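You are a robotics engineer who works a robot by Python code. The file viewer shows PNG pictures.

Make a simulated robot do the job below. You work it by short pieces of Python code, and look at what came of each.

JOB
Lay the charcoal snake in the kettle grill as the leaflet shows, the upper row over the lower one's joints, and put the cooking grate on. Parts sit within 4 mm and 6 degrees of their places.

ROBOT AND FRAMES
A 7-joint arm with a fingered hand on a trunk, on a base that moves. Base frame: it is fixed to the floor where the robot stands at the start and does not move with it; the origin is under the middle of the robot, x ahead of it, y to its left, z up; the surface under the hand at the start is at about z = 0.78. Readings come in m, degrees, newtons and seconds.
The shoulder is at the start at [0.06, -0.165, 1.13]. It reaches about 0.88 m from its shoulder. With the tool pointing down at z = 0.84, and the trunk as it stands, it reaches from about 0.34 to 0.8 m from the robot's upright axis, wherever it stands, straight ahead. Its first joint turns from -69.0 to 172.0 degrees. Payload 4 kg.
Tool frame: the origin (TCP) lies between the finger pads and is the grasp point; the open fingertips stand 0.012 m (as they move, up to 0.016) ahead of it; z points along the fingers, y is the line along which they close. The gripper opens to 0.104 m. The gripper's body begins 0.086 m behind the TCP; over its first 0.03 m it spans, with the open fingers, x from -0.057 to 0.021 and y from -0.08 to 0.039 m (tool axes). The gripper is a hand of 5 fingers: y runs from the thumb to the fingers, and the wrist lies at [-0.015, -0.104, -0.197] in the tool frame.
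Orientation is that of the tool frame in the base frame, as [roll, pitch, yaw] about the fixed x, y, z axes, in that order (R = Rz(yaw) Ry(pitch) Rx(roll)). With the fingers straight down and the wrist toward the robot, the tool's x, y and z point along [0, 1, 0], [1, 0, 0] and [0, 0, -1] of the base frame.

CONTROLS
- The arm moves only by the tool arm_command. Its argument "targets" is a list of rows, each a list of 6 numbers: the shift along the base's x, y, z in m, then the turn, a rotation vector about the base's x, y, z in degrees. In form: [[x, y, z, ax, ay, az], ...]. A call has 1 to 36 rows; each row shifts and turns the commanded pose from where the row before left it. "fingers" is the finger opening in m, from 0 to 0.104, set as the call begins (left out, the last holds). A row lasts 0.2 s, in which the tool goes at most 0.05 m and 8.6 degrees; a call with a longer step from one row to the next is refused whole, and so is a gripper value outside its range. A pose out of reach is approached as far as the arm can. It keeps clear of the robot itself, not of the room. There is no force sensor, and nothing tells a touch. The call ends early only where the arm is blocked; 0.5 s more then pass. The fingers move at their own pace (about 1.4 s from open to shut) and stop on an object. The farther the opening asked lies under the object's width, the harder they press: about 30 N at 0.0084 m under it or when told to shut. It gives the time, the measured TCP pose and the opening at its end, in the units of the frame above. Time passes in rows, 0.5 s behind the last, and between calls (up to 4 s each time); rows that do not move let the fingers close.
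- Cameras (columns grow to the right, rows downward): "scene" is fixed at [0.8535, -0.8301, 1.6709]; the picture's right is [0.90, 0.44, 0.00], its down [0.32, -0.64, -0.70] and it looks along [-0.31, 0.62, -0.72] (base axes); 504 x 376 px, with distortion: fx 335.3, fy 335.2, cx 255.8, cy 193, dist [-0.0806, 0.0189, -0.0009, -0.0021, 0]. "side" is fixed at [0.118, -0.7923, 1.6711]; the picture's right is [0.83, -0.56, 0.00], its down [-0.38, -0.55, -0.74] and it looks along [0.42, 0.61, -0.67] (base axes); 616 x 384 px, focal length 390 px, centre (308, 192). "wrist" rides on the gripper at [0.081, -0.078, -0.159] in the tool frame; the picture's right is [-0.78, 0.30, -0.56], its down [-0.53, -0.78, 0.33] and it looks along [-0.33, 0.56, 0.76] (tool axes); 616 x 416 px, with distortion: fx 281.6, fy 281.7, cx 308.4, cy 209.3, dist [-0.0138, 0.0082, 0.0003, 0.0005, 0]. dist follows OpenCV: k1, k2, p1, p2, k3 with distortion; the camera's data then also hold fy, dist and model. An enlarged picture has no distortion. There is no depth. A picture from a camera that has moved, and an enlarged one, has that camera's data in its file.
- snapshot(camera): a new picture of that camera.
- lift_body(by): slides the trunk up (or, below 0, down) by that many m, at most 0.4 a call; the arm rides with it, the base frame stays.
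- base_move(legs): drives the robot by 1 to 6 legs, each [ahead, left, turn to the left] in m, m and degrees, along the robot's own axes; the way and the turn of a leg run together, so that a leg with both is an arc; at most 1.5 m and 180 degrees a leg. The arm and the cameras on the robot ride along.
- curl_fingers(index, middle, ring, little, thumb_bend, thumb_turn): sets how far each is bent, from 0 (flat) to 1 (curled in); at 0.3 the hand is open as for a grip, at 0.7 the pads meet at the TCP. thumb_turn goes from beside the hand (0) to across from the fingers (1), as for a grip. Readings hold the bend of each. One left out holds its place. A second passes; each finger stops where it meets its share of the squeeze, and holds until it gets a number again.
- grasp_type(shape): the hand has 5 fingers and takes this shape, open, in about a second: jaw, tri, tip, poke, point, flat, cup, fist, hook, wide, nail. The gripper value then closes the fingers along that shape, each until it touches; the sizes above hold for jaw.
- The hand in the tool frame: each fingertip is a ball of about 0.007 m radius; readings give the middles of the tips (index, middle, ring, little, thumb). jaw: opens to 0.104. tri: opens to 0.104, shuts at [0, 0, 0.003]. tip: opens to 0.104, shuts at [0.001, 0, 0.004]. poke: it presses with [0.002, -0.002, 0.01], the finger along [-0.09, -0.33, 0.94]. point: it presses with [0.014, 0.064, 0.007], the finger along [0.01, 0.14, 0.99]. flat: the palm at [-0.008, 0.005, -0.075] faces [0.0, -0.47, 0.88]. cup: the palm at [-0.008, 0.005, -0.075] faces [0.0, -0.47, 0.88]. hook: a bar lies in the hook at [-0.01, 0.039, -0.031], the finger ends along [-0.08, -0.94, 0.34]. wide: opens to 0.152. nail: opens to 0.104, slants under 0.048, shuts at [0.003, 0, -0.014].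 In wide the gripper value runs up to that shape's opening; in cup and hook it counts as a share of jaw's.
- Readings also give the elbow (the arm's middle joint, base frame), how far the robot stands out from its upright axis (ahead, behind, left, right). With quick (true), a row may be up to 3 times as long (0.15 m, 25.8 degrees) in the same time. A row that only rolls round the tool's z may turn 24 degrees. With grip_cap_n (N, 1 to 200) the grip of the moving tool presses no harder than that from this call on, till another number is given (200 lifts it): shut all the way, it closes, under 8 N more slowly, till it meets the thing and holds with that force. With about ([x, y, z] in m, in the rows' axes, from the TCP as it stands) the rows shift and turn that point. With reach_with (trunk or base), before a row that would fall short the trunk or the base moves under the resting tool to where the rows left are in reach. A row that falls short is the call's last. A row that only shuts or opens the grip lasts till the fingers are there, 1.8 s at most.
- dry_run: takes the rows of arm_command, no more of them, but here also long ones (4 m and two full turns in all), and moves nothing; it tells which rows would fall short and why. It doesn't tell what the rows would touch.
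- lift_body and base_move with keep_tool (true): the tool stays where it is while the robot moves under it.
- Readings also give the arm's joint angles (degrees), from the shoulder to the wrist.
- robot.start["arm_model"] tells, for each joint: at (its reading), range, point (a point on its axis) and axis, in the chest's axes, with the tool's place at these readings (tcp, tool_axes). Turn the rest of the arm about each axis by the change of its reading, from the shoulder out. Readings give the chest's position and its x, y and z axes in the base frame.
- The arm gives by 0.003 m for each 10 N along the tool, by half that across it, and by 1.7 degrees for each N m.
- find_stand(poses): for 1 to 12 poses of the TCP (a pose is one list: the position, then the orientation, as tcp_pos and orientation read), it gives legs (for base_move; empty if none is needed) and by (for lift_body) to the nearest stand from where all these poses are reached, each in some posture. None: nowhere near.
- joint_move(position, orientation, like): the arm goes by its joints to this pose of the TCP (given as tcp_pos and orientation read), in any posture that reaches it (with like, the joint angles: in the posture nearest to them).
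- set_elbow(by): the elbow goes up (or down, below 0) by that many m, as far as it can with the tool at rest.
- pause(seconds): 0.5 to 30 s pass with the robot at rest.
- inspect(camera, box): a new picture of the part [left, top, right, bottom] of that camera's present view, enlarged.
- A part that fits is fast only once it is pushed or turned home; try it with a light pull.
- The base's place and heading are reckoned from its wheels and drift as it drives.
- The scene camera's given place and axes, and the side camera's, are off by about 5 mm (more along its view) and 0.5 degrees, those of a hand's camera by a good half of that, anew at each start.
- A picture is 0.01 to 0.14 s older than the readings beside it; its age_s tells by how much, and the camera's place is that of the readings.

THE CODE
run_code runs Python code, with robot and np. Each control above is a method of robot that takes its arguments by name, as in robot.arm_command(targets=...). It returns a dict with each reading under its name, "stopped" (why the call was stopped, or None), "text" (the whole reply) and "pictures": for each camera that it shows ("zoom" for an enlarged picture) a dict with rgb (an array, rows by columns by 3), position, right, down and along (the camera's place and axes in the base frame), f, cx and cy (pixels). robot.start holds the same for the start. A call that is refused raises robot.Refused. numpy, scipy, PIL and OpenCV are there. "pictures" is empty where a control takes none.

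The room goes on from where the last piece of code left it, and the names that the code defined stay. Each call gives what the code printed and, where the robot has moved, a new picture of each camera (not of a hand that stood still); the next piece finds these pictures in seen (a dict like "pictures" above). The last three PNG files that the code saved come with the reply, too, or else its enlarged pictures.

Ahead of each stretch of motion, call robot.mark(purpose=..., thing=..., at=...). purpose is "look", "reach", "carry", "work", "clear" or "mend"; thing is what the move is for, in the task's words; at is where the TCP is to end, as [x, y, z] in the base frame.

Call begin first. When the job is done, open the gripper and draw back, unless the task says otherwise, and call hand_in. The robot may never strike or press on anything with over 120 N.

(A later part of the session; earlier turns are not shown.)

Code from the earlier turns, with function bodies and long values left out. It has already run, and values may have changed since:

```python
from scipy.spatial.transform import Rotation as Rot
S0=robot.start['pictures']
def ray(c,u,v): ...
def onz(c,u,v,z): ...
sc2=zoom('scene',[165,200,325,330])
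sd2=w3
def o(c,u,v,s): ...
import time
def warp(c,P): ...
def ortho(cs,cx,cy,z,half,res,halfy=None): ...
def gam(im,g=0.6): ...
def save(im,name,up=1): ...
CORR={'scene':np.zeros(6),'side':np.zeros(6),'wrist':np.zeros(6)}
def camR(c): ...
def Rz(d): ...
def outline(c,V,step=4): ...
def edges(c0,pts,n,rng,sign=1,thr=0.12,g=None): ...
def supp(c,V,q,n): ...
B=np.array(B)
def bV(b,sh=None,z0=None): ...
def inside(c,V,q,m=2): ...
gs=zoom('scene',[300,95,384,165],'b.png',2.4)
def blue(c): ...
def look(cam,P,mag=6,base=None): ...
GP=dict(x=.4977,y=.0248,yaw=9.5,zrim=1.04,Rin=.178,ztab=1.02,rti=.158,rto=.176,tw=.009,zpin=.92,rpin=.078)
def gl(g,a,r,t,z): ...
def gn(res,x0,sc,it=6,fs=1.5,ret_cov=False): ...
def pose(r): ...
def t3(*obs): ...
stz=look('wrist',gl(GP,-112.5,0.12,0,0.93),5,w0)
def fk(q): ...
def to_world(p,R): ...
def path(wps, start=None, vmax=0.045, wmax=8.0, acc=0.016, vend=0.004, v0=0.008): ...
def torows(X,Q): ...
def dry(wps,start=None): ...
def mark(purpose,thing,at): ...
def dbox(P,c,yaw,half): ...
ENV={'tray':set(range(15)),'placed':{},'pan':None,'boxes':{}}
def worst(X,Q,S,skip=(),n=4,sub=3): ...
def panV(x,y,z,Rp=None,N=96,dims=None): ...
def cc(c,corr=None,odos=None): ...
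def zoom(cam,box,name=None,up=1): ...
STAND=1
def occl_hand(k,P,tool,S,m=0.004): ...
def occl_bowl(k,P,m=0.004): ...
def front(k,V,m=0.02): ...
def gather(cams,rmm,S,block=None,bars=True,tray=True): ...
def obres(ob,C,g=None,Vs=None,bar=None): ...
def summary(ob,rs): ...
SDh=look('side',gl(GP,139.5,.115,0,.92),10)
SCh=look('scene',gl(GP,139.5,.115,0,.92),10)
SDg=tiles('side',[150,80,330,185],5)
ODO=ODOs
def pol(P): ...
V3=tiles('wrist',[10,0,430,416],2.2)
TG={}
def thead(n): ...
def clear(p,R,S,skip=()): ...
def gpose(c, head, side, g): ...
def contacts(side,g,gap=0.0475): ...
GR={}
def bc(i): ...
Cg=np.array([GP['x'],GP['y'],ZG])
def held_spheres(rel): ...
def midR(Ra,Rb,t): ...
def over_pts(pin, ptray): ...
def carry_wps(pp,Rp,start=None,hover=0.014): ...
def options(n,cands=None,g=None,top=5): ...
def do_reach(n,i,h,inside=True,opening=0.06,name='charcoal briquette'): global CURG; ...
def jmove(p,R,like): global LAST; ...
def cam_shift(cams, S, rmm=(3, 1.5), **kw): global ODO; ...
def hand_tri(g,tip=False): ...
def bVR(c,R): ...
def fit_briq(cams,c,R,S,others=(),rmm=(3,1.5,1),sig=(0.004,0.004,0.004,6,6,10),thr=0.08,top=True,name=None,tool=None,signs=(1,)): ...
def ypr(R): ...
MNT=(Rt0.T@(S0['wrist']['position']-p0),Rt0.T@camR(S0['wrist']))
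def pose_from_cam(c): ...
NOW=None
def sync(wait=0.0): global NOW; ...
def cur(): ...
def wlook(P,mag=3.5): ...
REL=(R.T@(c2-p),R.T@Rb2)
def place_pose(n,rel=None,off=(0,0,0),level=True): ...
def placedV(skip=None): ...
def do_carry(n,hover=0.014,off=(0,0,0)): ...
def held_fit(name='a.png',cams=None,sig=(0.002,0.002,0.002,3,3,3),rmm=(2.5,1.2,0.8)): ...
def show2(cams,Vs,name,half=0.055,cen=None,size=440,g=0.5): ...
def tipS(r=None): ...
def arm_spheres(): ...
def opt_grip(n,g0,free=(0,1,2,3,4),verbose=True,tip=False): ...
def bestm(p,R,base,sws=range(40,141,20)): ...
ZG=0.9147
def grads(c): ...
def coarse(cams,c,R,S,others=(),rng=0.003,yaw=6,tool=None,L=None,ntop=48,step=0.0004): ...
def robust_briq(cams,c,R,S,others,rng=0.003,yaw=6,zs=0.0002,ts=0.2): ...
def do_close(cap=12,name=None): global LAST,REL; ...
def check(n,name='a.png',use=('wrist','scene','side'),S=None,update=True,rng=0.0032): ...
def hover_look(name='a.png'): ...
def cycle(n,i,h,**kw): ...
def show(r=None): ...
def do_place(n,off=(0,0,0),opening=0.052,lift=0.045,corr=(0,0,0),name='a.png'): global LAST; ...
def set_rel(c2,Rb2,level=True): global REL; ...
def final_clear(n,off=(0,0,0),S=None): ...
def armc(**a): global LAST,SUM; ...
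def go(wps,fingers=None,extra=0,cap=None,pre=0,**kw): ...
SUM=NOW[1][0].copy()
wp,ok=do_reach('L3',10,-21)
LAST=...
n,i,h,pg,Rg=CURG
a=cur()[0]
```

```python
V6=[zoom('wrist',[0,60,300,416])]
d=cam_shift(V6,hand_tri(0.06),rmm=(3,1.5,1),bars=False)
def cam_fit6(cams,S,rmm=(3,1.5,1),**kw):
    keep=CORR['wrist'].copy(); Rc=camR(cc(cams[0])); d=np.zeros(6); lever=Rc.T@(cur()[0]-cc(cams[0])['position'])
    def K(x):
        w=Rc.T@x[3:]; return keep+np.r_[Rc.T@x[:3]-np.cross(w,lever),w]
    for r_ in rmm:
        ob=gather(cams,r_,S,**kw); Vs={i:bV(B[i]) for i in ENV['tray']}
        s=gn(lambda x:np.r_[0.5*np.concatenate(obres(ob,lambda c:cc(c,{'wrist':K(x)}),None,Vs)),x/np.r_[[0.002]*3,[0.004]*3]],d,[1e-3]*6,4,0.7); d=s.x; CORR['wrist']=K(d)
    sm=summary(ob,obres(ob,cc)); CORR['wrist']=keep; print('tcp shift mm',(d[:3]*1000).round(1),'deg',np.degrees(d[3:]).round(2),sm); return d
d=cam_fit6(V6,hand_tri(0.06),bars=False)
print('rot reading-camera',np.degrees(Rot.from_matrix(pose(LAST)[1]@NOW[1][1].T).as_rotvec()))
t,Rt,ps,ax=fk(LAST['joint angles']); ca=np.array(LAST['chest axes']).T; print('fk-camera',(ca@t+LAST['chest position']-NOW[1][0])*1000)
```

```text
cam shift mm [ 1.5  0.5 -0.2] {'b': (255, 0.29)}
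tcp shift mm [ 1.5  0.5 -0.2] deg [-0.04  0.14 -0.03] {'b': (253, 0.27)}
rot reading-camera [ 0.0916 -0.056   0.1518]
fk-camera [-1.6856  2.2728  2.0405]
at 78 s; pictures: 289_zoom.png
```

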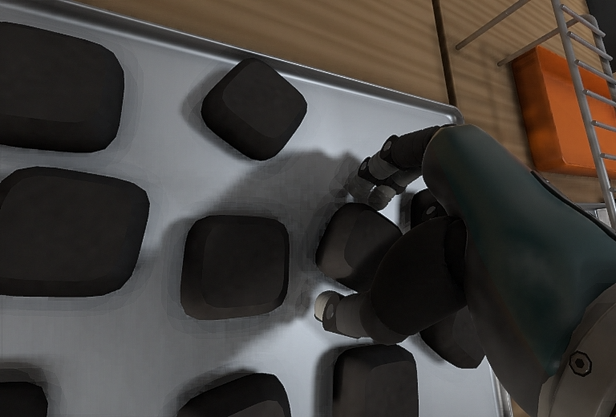

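```python
EST=[NOW[1][0]+Rz(-ODO[2])@d[:3],Rot.from_rotvec(d[3:]).as_matrix()@NOW[1][1]]; WB=None
def cur(): return to_world(*EST)
def fix(c):
    c['position']=EST[0]+EST[1]@MNT[0]; c['_R']=EST[1]@MNT[1]; c['stand']=STAND; return c
def zoom(cam,box,name=None,up=1):
    z=robot.inspect(camera=cam,box=[int(b) for b in box])['pictures']['zoom']; z['stand']=STAND
    if cam=='wrist': fix(z)
    if name: save(z['rgb'],name,up)
    return z
def curwrist(): return fix(dict(S0['wrist']))
def wlook(P,mag=3.5): return look('wrist',P,mag)
def sync(w=0): pass
def fuse(dist,ang):
    c=robot.snapshot(camera='wrist')['pictures']['wrist']; pc,Rc=pose_from_cam(c); pr,Rr=pose(LAST); pm=(pc+pr)/2
    dr=(Rot.from_matrix(Rc@EST[1].T).as_rotvec()+Rot.from_matrix(Rr@EST[1].T).as_rotvec())/2; dp=pm-EST[0]
    s2=(0.0002+min(0.0008,0.003*dist))**2; k=s2/(s2+0.0008**2); s2=(0.04+min(0.15,0.003*ang+0.3*dist))**2; kr=s2/(s2+0.1**2)
    if np.linalg.norm(dp)>0.004 or np.degrees(np.linalg.norm(dr))>1: print('POSE DIFFERS',(dp*1000).round(1),np.degrees(dr).round(1)); k=kr=1
    EST[0]=EST[0]+k*dp; EST[1]=Rot.from_rotvec(kr*dr).as_matrix()@EST[1]; return dp
def armc(**a):
    global LAST
    LAST=robot.arm_command(**a); T=np.array(a['targets'],float)
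    for r in T: EST[0]=EST[0]+r[:3]; EST[1]=Rot.from_rotvec(np.radians(r[3:])).as_matrix()@EST[1]
    fuse(np.linalg.norm(T[:,:3],axis=1).sum(),np.linalg.norm(T[:,3:],axis=1).sum()); return LAST
def gather2(cams,rmm,S,block=(),**kw):
    ob=gather(cams,rmm,S,block=list(block)+placedV()+[panV(*ENV['pan'])],**kw); return ob
def localize(boxes,S,block=(),rmm=(2.5,1.2,0.8),quiet=False,**kw):
    cams=[zoom('wrist',b) for b in boxes]; p0_,R0_=EST[0].copy(),EST[1].copy(); d=np.zeros(6); Vs={i:bV(B[i]) for i in ENV['tray']}
    def setp(x):
        EST[0]=p0_+x[:3]; EST[1]=Rot.from_rotvec(x[3:]).as_matrix()@R0_
        for c in cams: fix(c)
    for r_ in rmm:
        ob=gather2(cams,r_,S,block,**kw)
        if not ob: print('nothing to localise on'); return cams
        def res(x): setp(x); return np.r_[0.4*np.concatenate(obres(ob,cc,None,Vs)),x/np.r_[[0.001]*3,[0.002]*3]]
        s=gn(res,d,[1e-3]*6,4,0.5); d=s.x; setp(d)
    if not quiet: print('loc',(d[:3]*1000).round(1),np.degrees(d[3:]).round(2),'sd',(s.sd[:3]*1000).round(1),summary(ob,obres(ob,cc)))
    return cams
TRAYBOX=[[0,0,310,210],[0,205,310,416]]; BOWLBOX=[[0,0,310,210],[0,205,310,416],[270,30,580,240]]
def do_close(cap=12,S=hand_tri):
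    global REL
    n,i,h,pg,Rg=CURG; oth=[bV(B[j]) for j in ENV['tray'] if j!=i]; Sg=S(LAST['finger_gap'])
    if len(ENV['tray'])>3: localize(TRAYBOX,Sg,bars=False)
    c,Rb,info=robust_briq([wlook(bc(i))],bc(i),Rz(B[i,2]),Sg,oth,0.0024,0); dc=c-bc(i); print('seen',(dc*1000).round(1),info,'hand err',((cur()[0]-pg)*1000).round(1))
    if np.abs(dc).max()>0.0025: raise RuntimeError('briquette not where expected')
    p,R=cur(); tgt=pg+dc+Rg@[0,0.0006,0]; rows=torows(np.array([p,tgt]),Rot.from_matrix([R,Rg]))
    if np.linalg.norm(tgt-p)<0.001: rows=[[0]*6]
    armc(targets=rows+[[0]*6]*4,fingers=0.0,grip_cap_n=cap); ENV['tray'].discard(i); p,R=cur(); ft=np.array(LAST['fingertips'])
    c0_=c+R@[0,(R.T@(p-c))[1]-0.0008,0]; c0_[2]=c[2]; cw=wlook(c,4)
    c2,Rb2,info=robust_briq([cw],c0_,Rb,S(0.046),oth,0.0028,9,0.0003,1.0)
    print('gap',LAST['finger_gap'],'moved',((c2-c)*1000).round(1),'ypr',(ypr(Rb2)-[B[i,2],0,0]).round(1),info,'tips',[(Rz(h).T@(p+R@ft[j]-c2)*1000).round(0).tolist() for j in (4,0,1)])
    V=bVR(c2,Rb2); show2([cw],[V,V[-48:]],'b.png',0.04,c2,300)
    Rb2=Rz(ypr(Rb2)[0]+90*round((h-B[i,2])/90)); REL=(R.T@(c2-p),R.T@Rb2); print('rel',(REL[0]*1000).round(1))
    if not 0.038<LAST['finger_gap']<0.05: raise RuntimeError('grip width is off')
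def do_carry(n,hover=0.014,off=(0,0,0),S=hand_tri):
    pp,Rp=place_pose(n,off=off); wp=carry_wps(pp,Rp,hover=hover); X,Q=path(wp); d=dry(wp+[(pp,Rp)]).split('\n')[0]
    w=worst(X,Q,S(0.046),('floor',),3,2); w2=worst(X,Q,held_spheres(REL),('floor',),3,2)
    print('carry',len(X),[(a,b) for a,b,_ in w],'held',[(a,b) for a,b,_ in w2],d)
    if not d.startswith('every') or min(x[1] for x in w+w2)<2: print('NOT MOVED'); return False
    mark('carry','charcoal briquette',pp); go(wp); return True
def hover_look(name='a.png',S=hand_tri):
    global HOV
    p,R=cur(); localize(BOWLBOX,S(0.046),[bVR(p+R@REL[0],R@REL[1])],tray=False)
    p,R=cur(); c=p+R@REL[0]; Rb=R@REL[1]; cams=[wlook(c,4),look('scene',c,8),look('side',c,8)]
    c2,Rb2,info=robust_briq(cams,c,Rb,np.vstack([S(0.046),arm_spheres()]),placedV()+[panV(*ENV['pan'])],0.0024,4.5,0.0007,1.5); print('held: shift',((c2-c)*1000).round(1),'dypr',(ypr(Rb2)-ypr(Rb)).round(1),info,'gap',LAST['finger_gap'])
    V=bVR(c,Rb); show2(cams,[V,V[-48:]],name,0.045,c,380); HOV=(c2,Rb2,c,Rb)
def do_place(n,off=(0,0,0),opening=0.052,lift=0.045,name='a.png',gain=(0.7,0.3),S=hand_tri):
    c2,Rb2,c,Rb=HOV; cm=c+gain[0]*(c2-c); cm[2]=c[2]; set_rel(cm,Rz(ypr(Rb)[0]+gain[1]*(ypr(Rb2)[0]-ypr(Rb)[0])))
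    pp,Rp=place_pose(n,off=off)
    if final_clear(n,off,S(0.046))<0.0005: print('TIGHT, NOT MOVED'); return
    go([(pp,Rp,0,0.008)],vend=0.002)
    p,R=cur(); c=p+R@REL[0]; Rb=R@REL[1]; inw=(Cg-c)*[1,1,0]; inw/=np.linalg.norm(inw); up=p+[0,0,lift]+0.002*inw
    mark('clear','charcoal briquette',up)
    go([(p+[0,0,0.015],R,0.005,0.01),(up,R)],fingers=opening,pre=2)
    c[2]=TG[n]['c'][2]; ENV['placed'][n]=(c,ypr(Rb)[0]); localize(BOWLBOX,S(0.052),tray=False); check(n,name,S=S(0.052))
do_close()
if do_carry('L3'): hover_look()
```

```text
loc [ 0.1 -0.   0.2] [-0.15  0.04  0.01] sd [0.1 0.1 0.2] {'b': (371, 0.37)}
seen [ 0.2 -0.1  0.2] (0.86, 0.24, [86, 65]) hand err [-0.3  1.  -0.2]
gap 0.0428 moved [-1.1  0.8 -0. ] ypr [-0.7  1.1  0.2] (0.8, 0.23, [59, 65]) tips [[-28.0, 7.0, 7.0], [30.0, 15.0, 0.0], [30.0, -2.0, 1.0]]
rel [-6.7 -1.4  7.7]
carry 23 [('tab', 7.9), ('L2', 9.8), ('pan', 15.8)] held [('pan', 8.4), ('L2', 10.6), ('bowl', 19.7)] every row is in reach
t 84.2 q [105.0, -0.3, -101.3, 91.8, 76.9, -93.2, 114.5] elb [0.4376, -0.1436, 1.2217]
loc [ 0.2 -2.5  0.5] [0.   0.07 0.01] sd [0.5 0.5 0.5] {'rim': (104, 0.26)}
held: shift [0.2 0.5 0.6] dypr [-0.7  1.   0.4] (0.68, 0.46, [36, 53, 22, 26]) gap 0.0427
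at 84 s; pictures: scene, wrist, side, b.png, a.png
```

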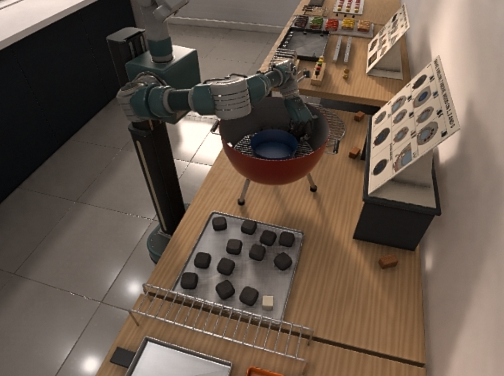

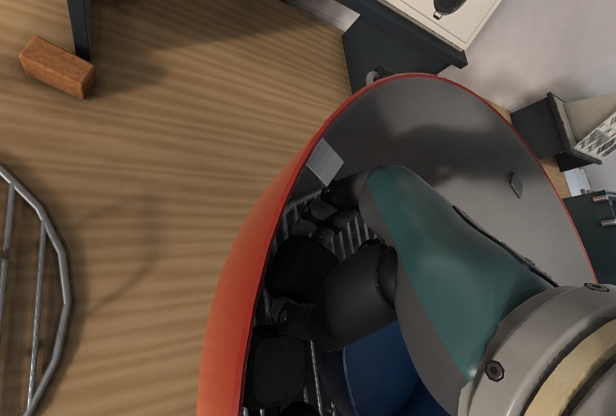

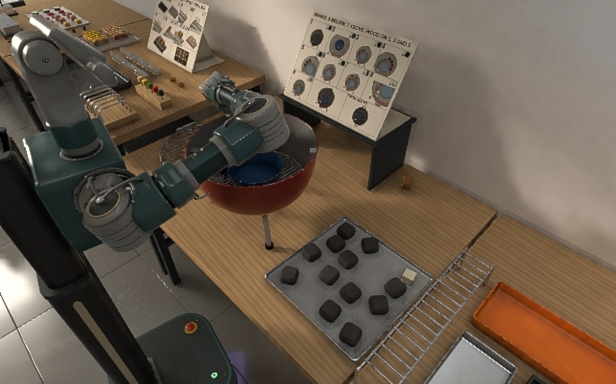

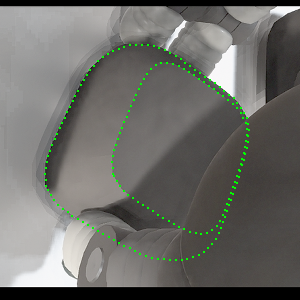

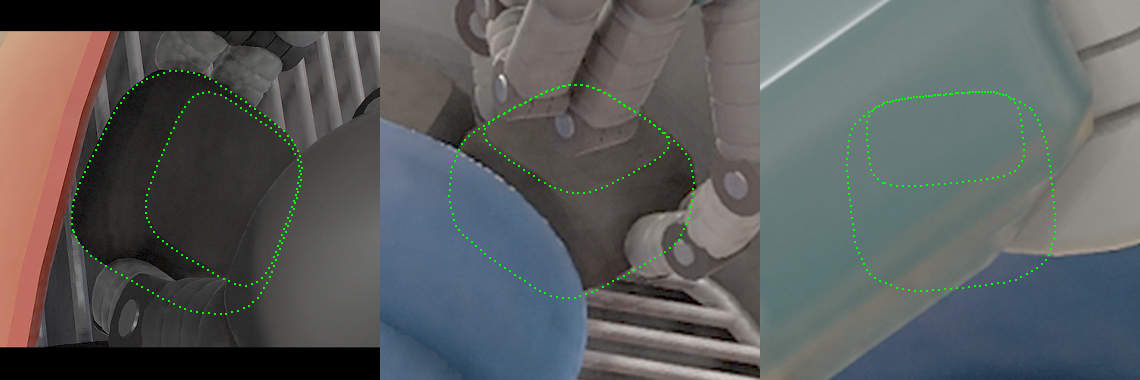

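```python
do_place('L3')
GR['L4']=opt_grip('L4',[0.006,0.005,4,-2,0],(0,1,2,3)); print(options('L4'))
```

```text
final clearance [(3.5, 'L2'), (6.4, 'pan'), (6.7, 'tab')]
loc [ 0.5  1.  -0.2] [-0.05  0.07  0.  ] sd [0.5 0.4 0.5] {'rim': (108, 0.27)}
RESULT L3 radial 1.8 tangential -0.5 z 0.0 yaw -0.2 (0.86, 0.57, [90, 95, 60, 23])
L4 [ 7.3  3.7 12.  -5.5  0. ] L3 2.6 floor 6.4 tab 7.0 bowl 10.7 contacts [[7.0, 7.0], [14.0, -1.0], [-3.0, 2.0]]
[(30, 7, np.float64(-24.7), 'b2', 24, 44), (59, 9, np.float64(4.4), 'b8', 9, 32), (77, 12, np.float64(22.2), 'rack', 16, 35), (94, 0, np.float64(39.3), 'b1', 24, 7), (120, 7, np.float64(65.3), 'b3', 11, 57)]
at 87 s; pictures: scene, wrist, side, a.png
```

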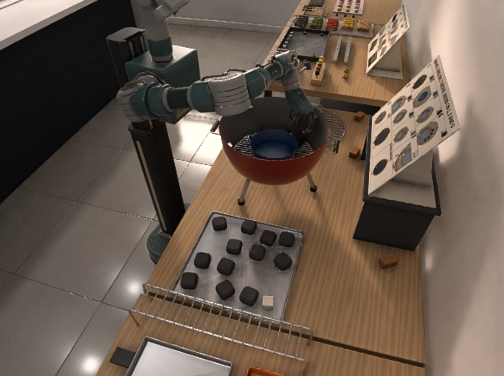

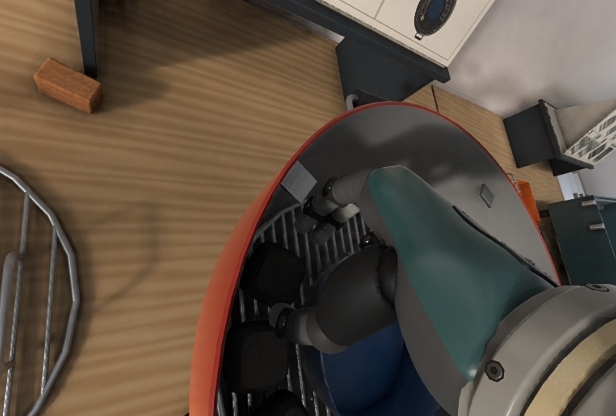

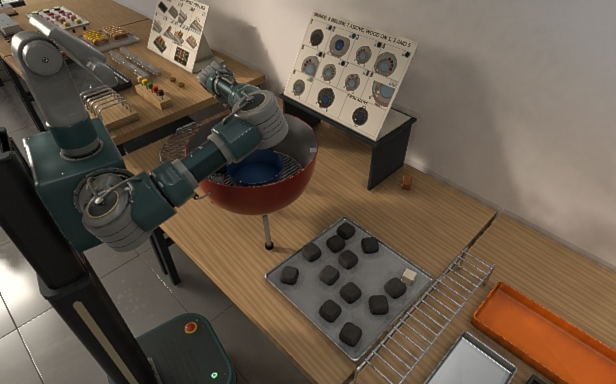

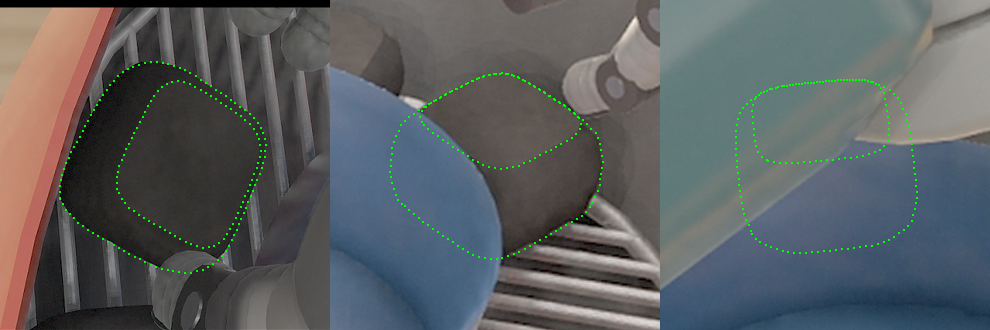

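```python
def carry_wps(pp,Rp,start=None,hover=0.014):
    p,R=start or cur(); a,b=over_pts(pp,p); out=(p-Cg)[:2]; out/=np.linalg.norm(out); wp=[(p+[0,0,0.05],R,0.025,0.025)]
    if np.linalg.norm((p-Cg)[:2])<0.31: wp+=[(p+np.r_[out*0.04,0.13],midR(R,Rp,0.03),0.05)]
    inw=(Cg-pp)[:2]; inw/=np.linalg.norm(inw)
    return wp+[(b+[0,0,0.01],midR(R,Rp,0.25),0.10),(a+[0,0,0.01],midR(R,Rp,0.85),0.06),(pp+np.r_[inw*0.001,0.065],Rp,0.025),(pp+[0,0,hover+0.015],Rp,0.003,0.02),(pp+[0,0,hover],Rp,0,0.009)]
def do_place(n,off=(0,0,0),opening=0.052,lift=0.045,name='a.png',gain=(0.7,0.3),S=hand_tri,minclear=0.0005):
    c2,Rb2,c,Rb=HOV; cm=c+gain[0]*(c2-c); cm[2]=c[2]; set_rel(cm,Rz(ypr(Rb)[0]+gain[1]*(ypr(Rb2)[0]-ypr(Rb)[0])))
    pp,Rp=place_pose(n,off=off)
    if final_clear(n,off,S(0.046))<minclear: print('TIGHT, NOT MOVED'); return
    go([(pp,Rp,0,0.008)],vend=0.002)
    p,R=cur(); localize(BOWLBOX,S(0.046),[bVR(p+R@REL[0],R@REL[1])],tray=False); p,R=cur(); c=p+R@REL[0]; Rb=R@REL[1]
    c2,Rb2,info=robust_briq([wlook(c,4),look('scene',c,8),look('side',c,8)],c,Rb,np.vstack([S(0.046),arm_spheres()]),placedV()+[panV(*ENV['pan'])],0.002,1.5,0.0005,1.0)
    cm=c+0.7*(c2-c); e=cm-(TG[n]['c']+Rz(TG[n]['az'])@np.array(off)); print('down: off',(e*1000).round(1),'fit-hand',((c2-c)*1000).round(1),info[0])
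    if 0.0016<np.linalg.norm(e[:2])<0.004: go([(p-0.8*e*[1,1,0],R)]); cm=cm-0.8*e*[1,1,0]; print('nudged')
    p,R=cur(); inw=(Cg-c)*[1,1,0]; inw/=np.linalg.norm(inw); up=p+[0,0,lift]+0.002*inw
    mark('clear','charcoal briquette',up)
    go([(p+[0,0,0.015],R,0.005,0.01),(up,R)],fingers=opening,pre=2)
    cm[2]=TG[n]['c'][2]; ENV['placed'][n]=(cm,ypr(Rb)[0]); localize(BOWLBOX,S(0.052),tray=False); check(n,name,S=S(0.052))
GR['L4']=np.array([0.007,0.0048,6,-3,0])
cycle('L4',7,-25)
```

```text
reach 21 [('b7', 5.7, np.float64(20.0)), ('tab', 11.6, np.float64(0.0)), ('b2', 23.7, np.float64(20.0)), ('bowl', 25.0, np.float64(0.0)), ('b6', 26.2, np.float64(20.0))] every row is in reach
t 91.6 q [87.7, 48.8, -108.2, 87.2, 51.9, -62.9, 76.6] elb [0.3449, -0.407, 1.1211]
loc [-0.1  0.1  1.5] [-0.03 -0.    0.03] sd [0.1 0.1 0.3] {'b': (162, 0.36)}
seen [-0.1  0.2  0. ] (0.72, 0.25, [88, 53]) hand err [-0.1  1.6  2.6]
POSE DIFFERS [ 2.8 -0.1  3.4] [-0.2 -1.  -0.1]
gap 0.0485 moved [ 1.5 -1.3  0.5] ypr [-1.9 -0.1  0.2] (0.69, 0.27, [61, 53]) tips [[-31.0, 9.0, 9.0], [33.0, 17.0, 4.0], [31.0, 1.0, 6.0]]
rel [-7.8 -1.1 11.5]
carry 22 [('tab', 9.9), ('L3', 10.8), ('bowl', 17.7)] held [('pan', 8.9), ('L3', 9.9), ('bowl', 19.7)] every row is in reach
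POSE DIFFERS [-3.1  1.2 -5. ] [ 0.8  1.2 -0.2]
large error [-3.1  1.2 -5. ] 1.4513602552731681 clock: 97.9
tcp_pos: [0.5953, 0.1066, 0.9488]
orientation: [-176.6, 6.2, 37.4]
finger_gap: 0.0423
shape: tri
bend: [0.54, 0.53, 1.0, 1.0, 0.54, 1.0]
fingertips: [[0.0087, 0.0293, 0.0047], [-0.0084, 0.0287, 0.0044], [-0.0244, -0.0054, -0.0652], [-0.0375, -0.0059, -0.0695], [-0.0001, -0.0276, 0.003]]
joint angles: [98.9, -4.5, -98.8, 72.2, 77.6, -108.7, 123.7]
elbow: [0.4414, -0.1176, 1.1855]
joints allow a turn about the tool's z of: [50.0, -200.0]
trunk travel left (down, up): [-0.629, 0.281]
robot x, y, heading: [0.045, -0.0011, -0.0]
stands out: [0.598, 0.24, 0.241, 0.24]
chest position: [0.0519, 0.0002, 1.1359]
chest axes: [[1.0, -0.0004, -0.0031], [0.0004, 1.0, 0.0003], [0.0031, -0.0003, 1.0]]
t 97.9 q [98.9, -4.5, -98.8, 72.2, 77.6, -108.7, 123.7] elb [0.4414, -0.1176, 1.1855]
loc [ 0.8 -0.6  0.1] [0.03 0.06 0.02] sd [0.3 0.8 0.4] {'rim': (91, 0.18)}
held: shift [ 1.1 -1.2 -0.4] dypr [-3.8 -1.5  1.4] (0.76, 0.37, [14, 5, 38, 31]) gap 0.0423
at 98 s; pictures: scene, wrist, side, b.png, a.png
```

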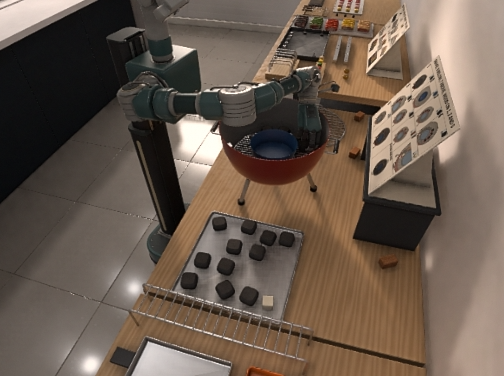

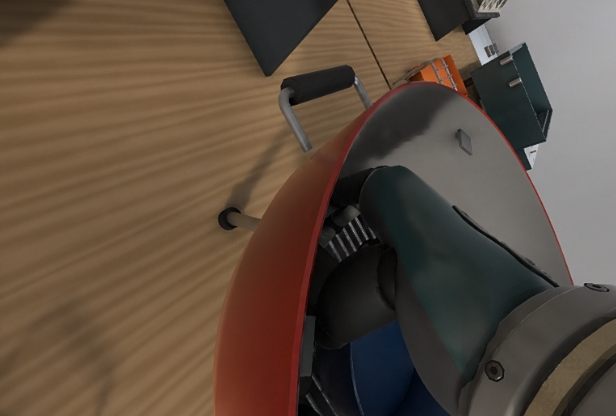

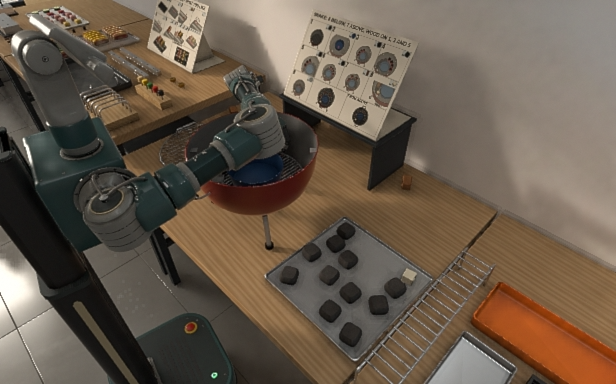

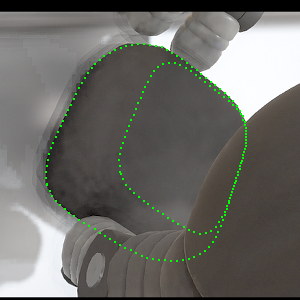

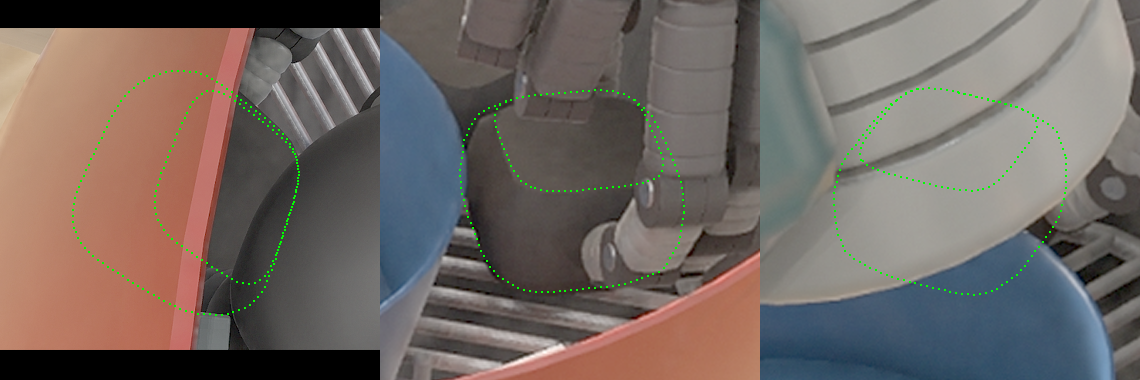

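```python
p,R=cur(); c2,Rb2,c,Rb=HOV; cams=[wlook(c,4),look('scene',c,8)]
c3,Rb3,info=fit_briq(cams,c2,Rb2,hand_tri(0.046),placedV()+[panV(*ENV['pan'])],rmm=(1.2,0.8,0.6),sig=(0.002,0.002,0.002,4,4,4),top=True,thr=0.04,signs=(0,)); print(((c3-c)*1000).round(1),ypr(Rb3),ypr(Rb),info)
print('tips',[(Rb3.T@(p+R@np.array(LAST['fingertips'][j])-c3)*1000).round(1).tolist() for j in (4,0,1)])
V=bVR(c3,Rb3); show2(cams,[V,V[-48:]],'a.png',0.04,c,520)
def tray_check():
    cams=[zoom('scene',[170,205,310,315]),zoom('side',[270,215,425,355])]; S=np.vstack([hand_tri(0.05),arm_spheres()]); out={}
    for i in sorted(ENV['tray']):
        c,Rb,info=fit_briq(cams,bc(i),Rz(B[i,2]),S,[bV(B[j]) for j in ENV['tray'] if j!=i],rmm=(2,1),sig=(0.003,0.003,0.0001,.1,.1,4),top=False); out[i]=(*((c-bc(i))[:2]*1000).round(1).tolist(),round(float(ypr(Rb)[0]-B[i,2]),1))
    print(out)
tray_check()
```

```text
[ 1.1 -1.1 -0.5] [-58.2  -0.2   0.9] [-54.8   1.4  -0.6] {'n': [15, 4, 33, 31], 'med': 0.35, 'sd': array([0.1, 0.1, 0.1, 0.2, 0.3, 0.5])}
tips [[-28.2, 6.1, 9.6], [27.4, 19.5, 3.2], [28.5, 2.6, 5.6]]
{0: (-0.4, -0.2, -0.4), 1: (-0.5, 0.1, 0.1), 2: (-0.5, -0.2, -0.2), 3: (-0.5, -0.3, -0.5), 5: (-0.3, -0.0, -0.7), 6: (-0.6, -0.1, 0.2), 8: (-0.2, -0.1, -0.5), 9: (-0.2, -0.1, -0.2), 12: (-0.3, -0.1, -0.5), 13: (-0.4, -0.0, -0.5), 14: (-0.5, 0.0, -0.1)}
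at 98 s; pictures: a.png
```

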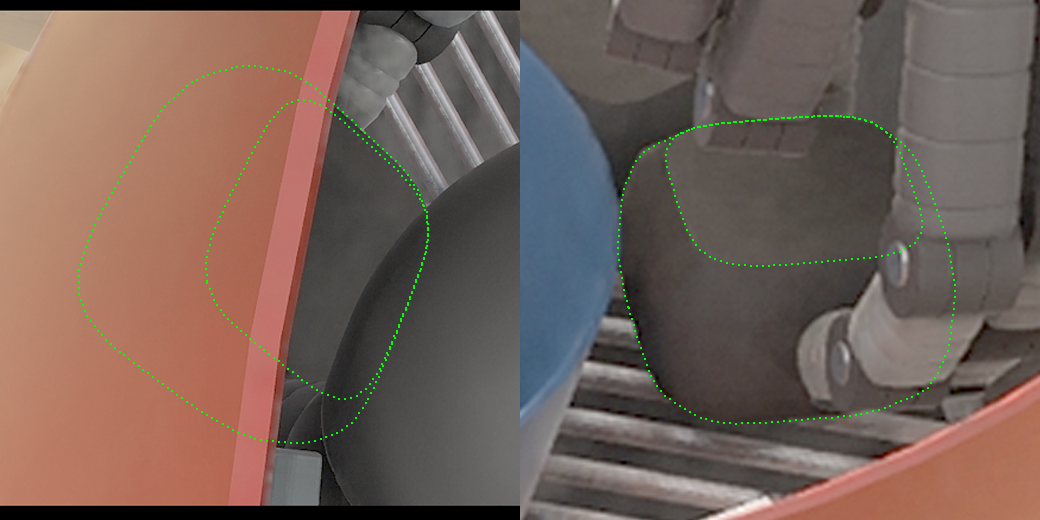

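```python
HOV=(c3,Rb3,c,Rb); do_place('L4',gain=(1.0,0.75))
```

```text
final clearance [(2.3, 'L3'), (10.3, 'tab'), (12.1, 'floor')]
loc [-1.3 -0.2 -0. ] [ 0.02  0.04 -0.  ] sd [0.3 0.9 0.4] {'rim': (85, 0.31)}
down: off [-1.9 -0.2 -0.1] fit-hand [-0.8 -0.1 -0.1] 0.86
nudged
loc [-0.4  0.3 -0. ] [-0.11  0.03 -0.01] sd [0.3 0.6 0.5] {'rim': (104, 0.22)}
RESULT L4 radial -0.7 tangential -0.1 z 0.1 yaw 0.4 (0.76, 0.48, [56, 88, 60, 42])
at 102 s; pictures: scene, wrist, side, a.png
```

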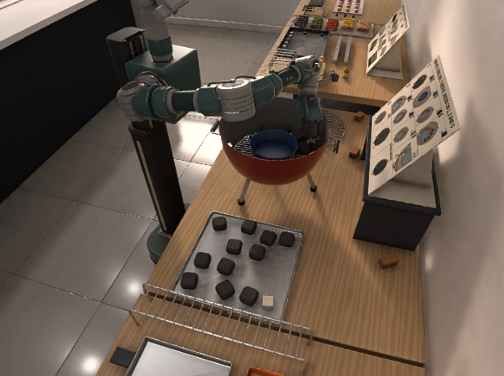

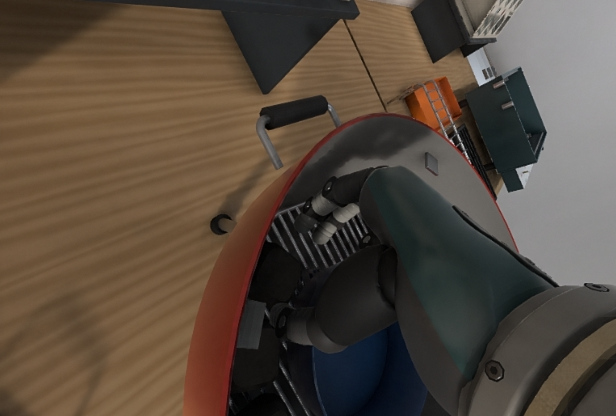

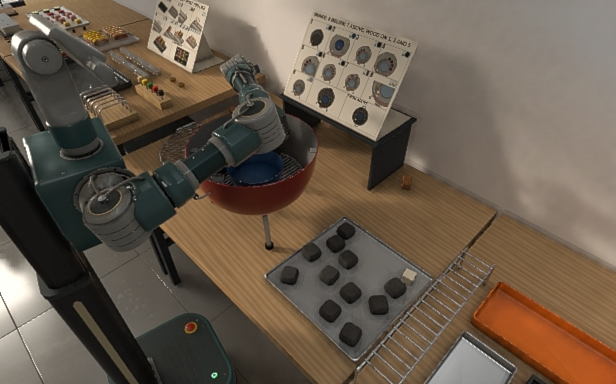

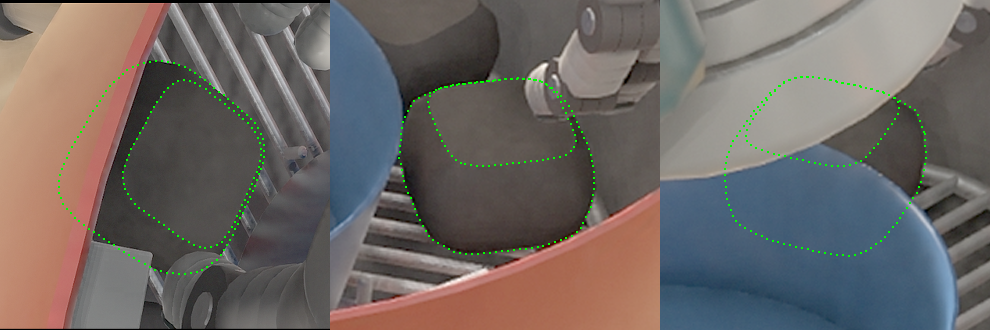

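```python
k=cc(stz); pb=onz(k,449/2,305/2,ZG); o_,d=ray(k,503/2,303/2); tt=((pb-o_)[:2]@d[:2])/(d[:2]@d[:2]); zt=(o_+tt*d)[2]; print('stop top',zt,[pol(onz(k,u/2,v/2,zt))[1:] for u,v in [(503,303),(514,287),(798,520),(808,502)]])
tc=[t3(o(sc2,388,78,2.4),o(sd2,234,407,2))[0],t3(o(sc2,1004,216,2.4),o(sd2,537,182,2))[0],onz(cc(sd2),876/2,415/2,0.791),onz(cc(sd2),578/2,731/2,0.791)]; print(np.array(tc))
for j in range(4):
    a,b=np.array(tc[j]),np.array(tc[(j+1)%4]); dd=b-a; ENV['boxes']['rim%d'%j]=(np.r_[(a+b)[:2]/2,0.786],np.degrees(np.arctan2(dd[1],dd[0])),[np.linalg.norm(dd)/2,0.005,0.0055])
STOPZ=zt; _clear1=clear
def clear(p,R,S,skip=()):
    out=_clear1(p,R,S,skip)
    if 'stop' not in skip:
        P=p+S[:,:3]@R.T; out['stop']=float((dbox(P,gl(GP,-111.5,0.12,0,STOPZ-0.0125),-111.5+GP['yaw'],[0.0225,0.001,0.0125])-S[:,3]).min())
    return out
t=TG['L8']
for g in ([0.005,0.006,10,-18.5,0,0.0015],[0.005,0.0065,8,-18.5,0,0.0015],[0.005,0.006,14,-18.5,0,0.0015]):
    p,R=gpose(t['c'],thead('L8'),-1,g); print(g,(contacts(-1,g,0.0435)*1000).round(1).tolist())
    for gap in (0.0435,0.051): print('  ',gap,sorted((round(v*1000,1),k) for k,v in clear(p,R,hand_tri(gap)).items())[:4])
GR['L8']=np.array([0.005,0.006,10,-18.5,0,0.0015]); print(options('L8'))
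```

```text
stop top 0.9401453590399088 [(0.0983, -112.08), (0.0982, -110.93), (0.1429, -111.87), (0.1428, -111.01)]
[[ 0.3776 -0.2054  0.7908]
 [ 0.6924 -0.1522  0.7914]
 [ 0.7469 -0.4685  0.791 ]
 [ 0.4304 -0.5236  0.791 ]]
[0.005, 0.006, 10, -18.5, 0, 0.0015] [[-25.8, -5.0, 15.1], [28.2, 1.8, -4.7], [29.2, -14.9, -1.9]]
   0.0435 [(2.3, 'stop'), (2.9, 'floor'), (4.4, 'bowl'), (21.5, 'pan')]
   0.051 [(0.4, 'stop'), (1.7, 'floor'), (4.4, 'bowl'), (21.6, 'pan')]
[0.005, 0.0065, 8, -18.5, 0, 0.0015] [[-25.8, -5.0, 15.6], [28.3, 1.9, -4.0], [29.0, -15.0, -1.8]]
   0.0435 [(2.5, 'bowl'), (2.6, 'stop'), (3.7, 'floor'), (23.5, 'pan')]
   0.051 [(0.7, 'stop'), (2.5, 'bowl'), (2.5, 'floor'), (23.6, 'pan')]
[0.005, 0.006, 14, -18.5, 0, 0.0015] [[-25.8, -5.0, 15.1], [28.1, 1.7, -5.2], [29.4, -14.8, -1.3]]
   0.0435 [(2.4, 'floor'), (2.4, 'stop'), (8.3, 'bowl'), (17.8, 'pan')]
   0.051 [(0.4, 'stop'), (1.2, 'floor'), (8.3, 'bowl'), (17.9, 'pan')]
[(1, 6, np.float64(6.1), 'b5', 13, 44), (1, 9, np.float64(4.4), 'b8', 13, 42), (34, 0, np.float64(39.3), 'b1', 10, 14), (99, 8, np.float64(104.7), 'b12', 14, 41)]
at 102 s; pictures: none, as the robot has not moved
```

```python
GR['L8']=np.array([0.005,0.0062,13,-18.5,0,0.0015])
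wp,ok=do_reach('L8',9,4,opening=0.056)
if ok:
    wp[-1]=(wp[-1][0]+[0,0,0.003],*wp[-1][1:]); mark('reach','charcoal briquette',CURG[3]); go(wp,fingers=0.056)
    do_close()
    p,R=cur(); mark('carry','charcoal briquette',place_pose('L8')[0]); go([(p+[0,0,0.03],R,0,0.012)])
    p,R=cur(); c=p+R@REL[0]; Rb=R@REL[1]; cams=[wlook(c,4),look('scene',c,8),look('side',c,8)]
    c3,Rb3,info=fit_briq(cams,c,Rb,np.vstack([hand_tri(0.046),arm_spheres()]),[],rmm=(2.5,1.2,0.7),sig=(0.002,0.002,0.002,5,5,5),top=True,thr=0.04,signs=(0,)); print(((c3-c)*1000).round(1),ypr(Rb3),ypr(Rb),info,LAST['finger_gap'])
    print('tips',[(Rb3.T@(p+R@np.array(LAST['fingertips'][j])-c3)*1000).round(1).tolist() for j in (4,0,1)])
    V=bVR(c3,Rb3); show2(cams,[V,V[-48:]],'a.png',0.045,c,400)
```

```text
reach 21 [('b9', 3.2, np.float64(19.5)), ('b8', 14.6, np.float64(20.0)), ('tab', 16.0, np.float64(0.0)), ('bowl', 21.6, np.float64(0.0)), ('b13', 22.0, np.float64(19.5))] every row is in reach
t 106.1 q [96.8, 74.1, -116.7, 103.1, 66.7, -58.1, 27.7] elb [0.2185, -0.486, 1.1407]
loc [ 1.3 -0.8 -0.4] [ 0.01 -0.06 -0.13] sd [0.1 0.1 0.2] {'b': (315, 0.41)}
seen [0.  0.2 0.5] (0.83, 0.22, [119, 77]) hand err [ 0.8 -1.6  1.9]
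gap 0.0411 moved [-2.1 -0.4 -0.1] ypr [ 0.8  0.1 -0. ] (0.82, 0.23, [98, 62]) tips [[-24.0, -5.0, 15.0], [30.0, 3.0, -6.0], [30.0, -14.0, -2.0]]
rel [ 6.1 -2.   8.8]
[0.3 0.5 0. ] [ 5.3 -0.4 -1.1] [5.3 0.  0.1] {'n': [106, 58, 64, 19, 95, 43], 'med': 0.53, 'sd': array([0. , 0. , 0. , 0.1, 0.2, 0.1])} 0.0399
tips [[-24.0, -5.6, 15.3], [29.2, 2.2, -6.5], [29.4, -15.1, -2.3]]
at 109 s; pictures: scene, wrist, side, b.png, a.png
```

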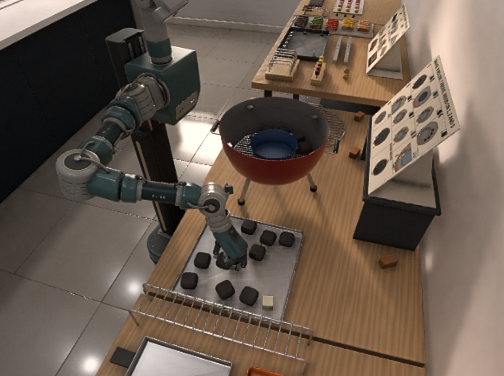

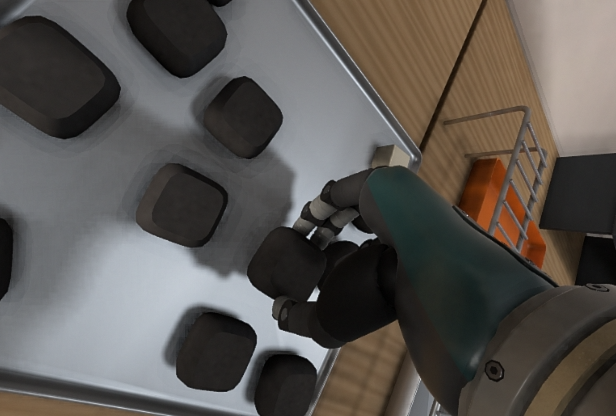

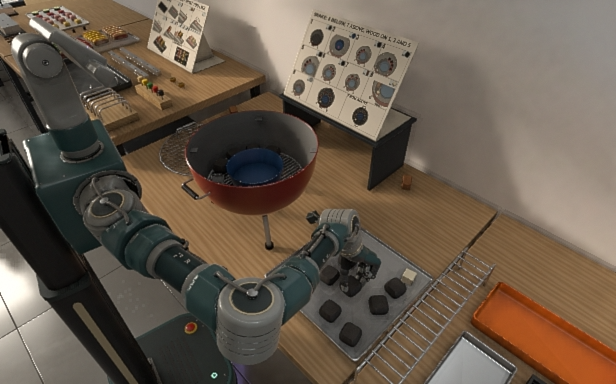

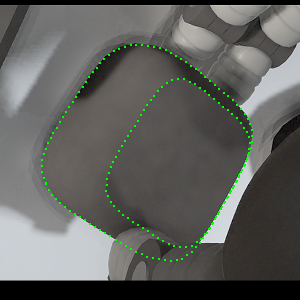

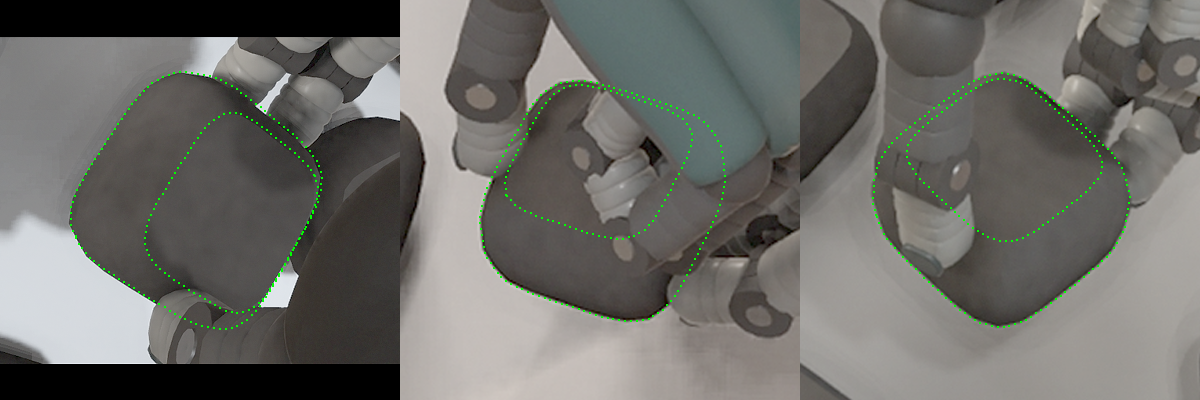

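```python
for n in ('L1','L2','L3','L4'): check(n,'c.png' if n=='L2' else None,use=('scene','side'),rng=0.002)
set_rel(c3,Rb3); h42=lambda g:hand_tri(g-0.004)
_cw=carry_wps
def carry_wps(pp,Rp,start=None,hover=0.014):
    wp=_cw(pp,Rp,start,hover); p,R=start or cur()
    if p[2]>0.83: wp[0]=(p+[0,0,0.025],R,0.012,0.03)
    return wp
if do_carry('L8',S=h42): hover_look(S=h42)
```

```text
RESULT L1 radial 0.0 tangential -0.2 z -0.9 yaw -1.1 (0.76, 0.46, [44, 11, 92, 41])
RESULT L2 radial 2.6 tangential -0.1 z -0.7 yaw -3.6 (0.68, 0.38, [40, 10, 58, 18])
RESULT L3 radial 2.6 tangential 0.4 z -0.8 yaw 0.0 (0.74, 0.43, [48, 22, 49, 17])
RESULT L4 radial -0.2 tangential 0.5 z -0.7 yaw 0.3 (0.83, 0.35, [81, 46, 54, 15])
carry 20 [('bowl', 8.3), ('stop', 14.3), ('pan', 24.4)] held [('stop', 6.6), ('pan', 10.3), ('bowl', 19.7)] every row is in reach
t 112.7 q [109.4, 38.0, -105.0, 116.6, 81.3, -85.0, 67.3] elb [0.3716, -0.3613, 1.221]
loc [ 0.2 -0.1  0. ] [ 0.01 -0.01  0.  ] sd [0.9 0.4 0.3] {'bar': (10, 0.12), 'rim': (25, 0.2)}
held: shift [-0.1  0.  -0.7] dypr [ 0.2  0.2 -0.6] (0.74, 0.27, [59, 58]) gap 0.0393
at 113 s; pictures: scene, wrist, side, c.png, a.png
```

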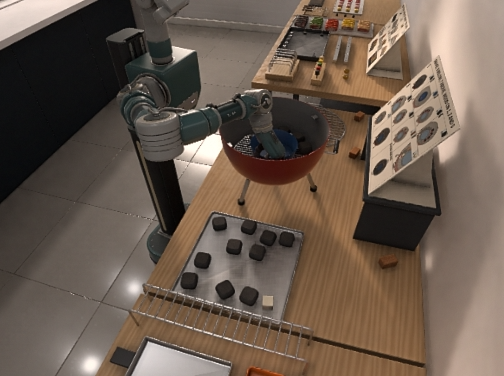

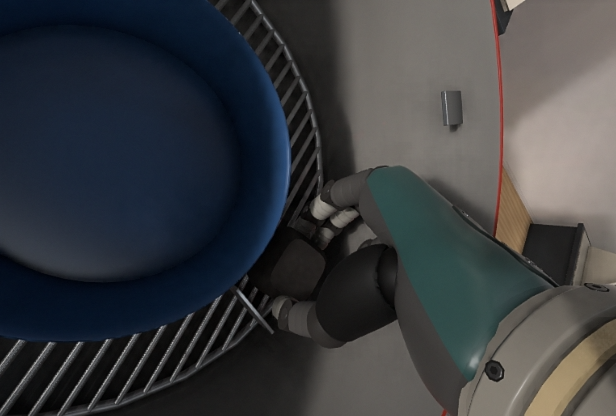

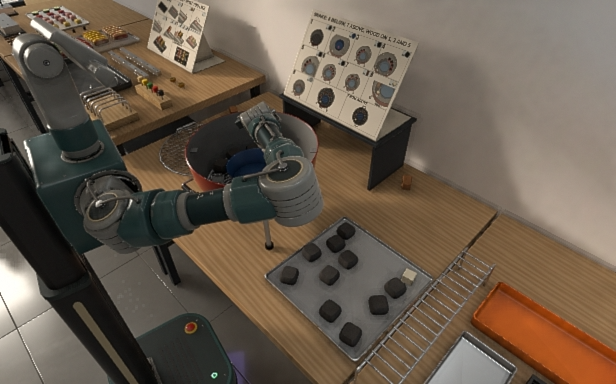

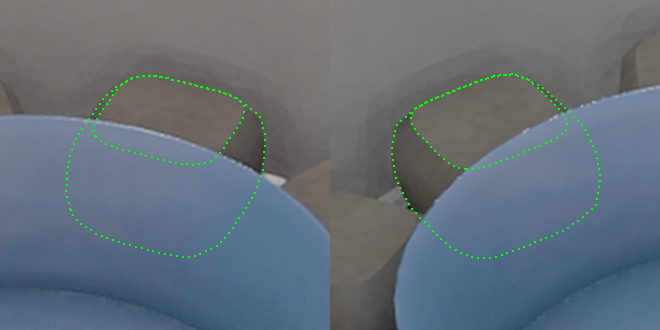

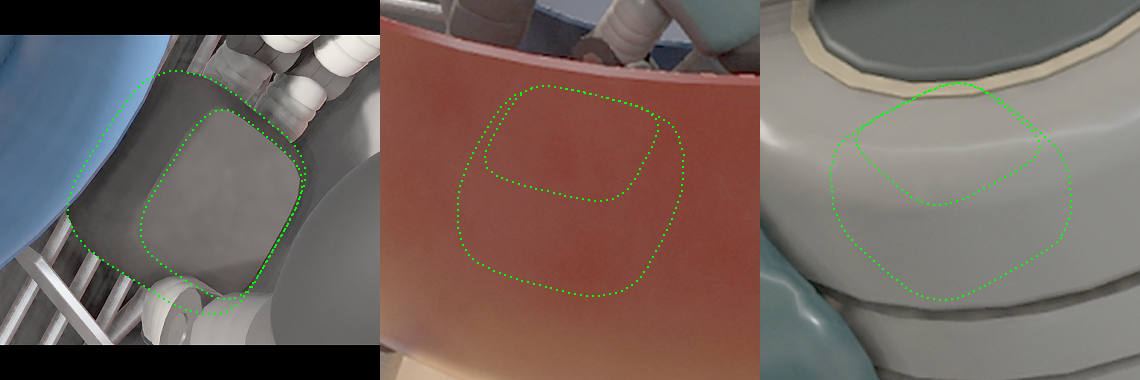

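```python
def stopV(): return np.array([gl(GP,-111.47,r_,t_,STOPZ) for r_ in (0.0982,0.1428) for t_ in (-0.001,0.001)])
_obres0=obres
def obres(ob,C,g=None,Vs=None,bar=None):
    return [supp(C(o_[1]),*o_[2]) if o_[0] in('pan','stop','pl') else _obres0([o_],C,g,Vs,bar)[0] for o_ in ob]
def gather2(cams,rmm,S,block=(),**kw):
    Vp=panV(*ENV['pan']); ob=gather(cams,rmm,S,block=list(block)+placedV()+[Vp],**kw); tool=cur()
    if kw.get('tray',True): return ob
    for c in cams:
        k=cc(c)
        if front(k,Vp):
            Vr=Vp[96:]; p,n=outline(k,Vr,10); X=np.array([onz(k,u,v,Vr[0,2]) for u,v in p]); ok=~inside(k,Vp,p,-1.0)&~occl_bowl(k,X)&~occl_hand(k,X,tool,S)
            for V2 in list(block)+placedV():
                if front(k,V2) and V2[:,2].max()>Vr[0,2]: ok&=~inside(k,V2,p,6)
            q,nn=edges(c,p[ok],n[ok],max(3,rmm*k['f']/170),-1,0.3,blue(c))
            if len(q)>4: ob.append(('pan',c,(Vr,q,nn)))
        V=stopV()
        if front(k,V):
            p,n=outline(k,V,4); X=np.array([onz(k,u,v,STOPZ) for u,v in p]); ok=~occl_bowl(k,X)&~occl_hand(k,X,tool,S,0.002)&~inside(k,Vp,p,4)
            for V2 in list(block)+placedV():
                if front(k,V2): ok&=~inside(k,V2,p,4)
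            q,nn=edges(c,p[ok],n[ok],max(2.5,min(rmm,0.9)*k['f']/200),-1,0.2)
            if len(q)>4: ob.append(('stop',c,(V,q,nn)))
    return ob
p,R=cur(); cams=localize(BOWLBOX,h42(0.046),[bVR(p+R@REL[0],R@REL[1])],tray=False); hover_look(S=h42)
p,R=cur(); show2([wlook(gl(GP,-111,0.12,0,0.94),4)],[stopV(),panV(*ENV['pan'])[96:]]+[tipS()[4]],'b.png',0.04,gl(GP,-111,0.12,0,0.94),500)
final_clear('L8',(0,0.0008,0),h42(0.046)); final_clear('L8',(0,0.0008,0),hand_tri(0.049))
```

```text
loc [ 1.4 -0.  -0.5] [-0.13 -0.07 -0.03] sd [0.1 0.2 0.2] {'pan': (145, 0.49), 'stop': (59, 0.11), 'bar': (16, 0.22), 'rim': (25, 0.2)}
loc [-0. -0. -0.] [-0.02 -0.02  0.  ] sd [0.1 0.2 0.2] {'pan': (145, 0.46), 'stop': (59, 0.11), 'bar': (16, 0.19), 'rim': (25, 0.19)}
held: shift [-0.1  0.  -0.7] dypr [ 0.1  0.2 -0.7] (0.74, 0.27, [61, 61]) gap 0.0393
final clearance [(2.7, 'floor'), (5.5, 'stop'), (6.0, 'bowl')]
final clearance [(1.6, 'floor'), (3.1, 'stop'), (6.0, 'bowl')]
at 113 s; pictures: a.png, b.png
```

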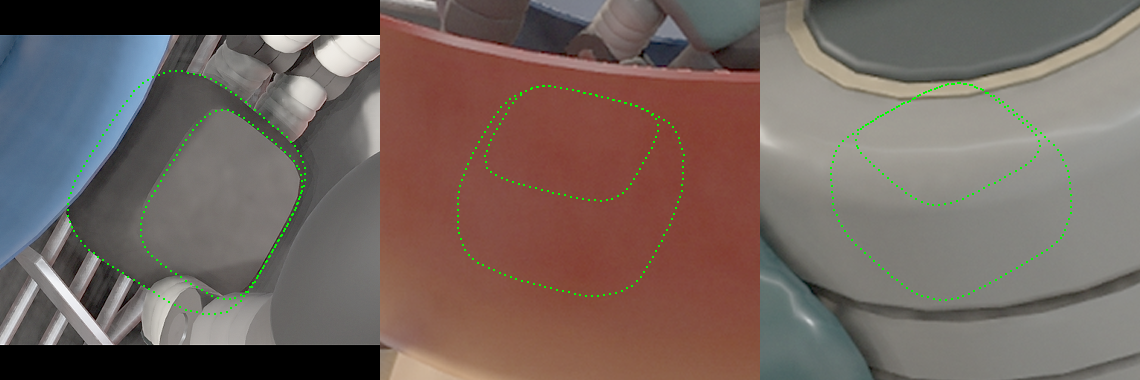

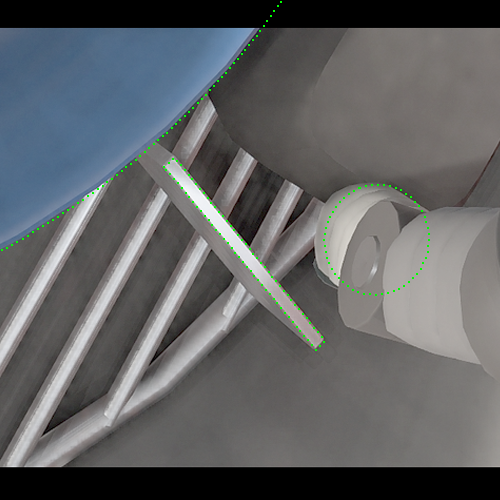

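```python
def hview(cs,z,ang=140,r=0.116):
    n=560; X=0.028-(np.arange(n)+.5)*0.0001; P=np.zeros((n,n,3)); P[...,0]=X[:,None]+r; P[...,1]=X[None,:]; P=P@Rz(GP['yaw']+ang).T+[GP['x'],GP['y'],z]; out=np.zeros((n,n,3),np.uint8)
    for c in cs:
        im,m=warp(cc(c),P); out[m]=im[m]
    im=gam(out); im[280,::4]=255; im[::4,280]=255; return im
save(np.hstack([hview(V3,0.9235),hview([SCh],0.9235),hview([SDh],0.9235)]),'a.png')
im=ortho([cc(c) for c in SDg],0.49,0.50,0.7835,0.2,0.0005); im2=ortho([cc(gs)],0.49,0.50,0.7835,0.2,0.0005); save(gam(np.hstack([im,im2])),'b.png')
```

```text
at 113 s; pictures: a.png, b.png
```

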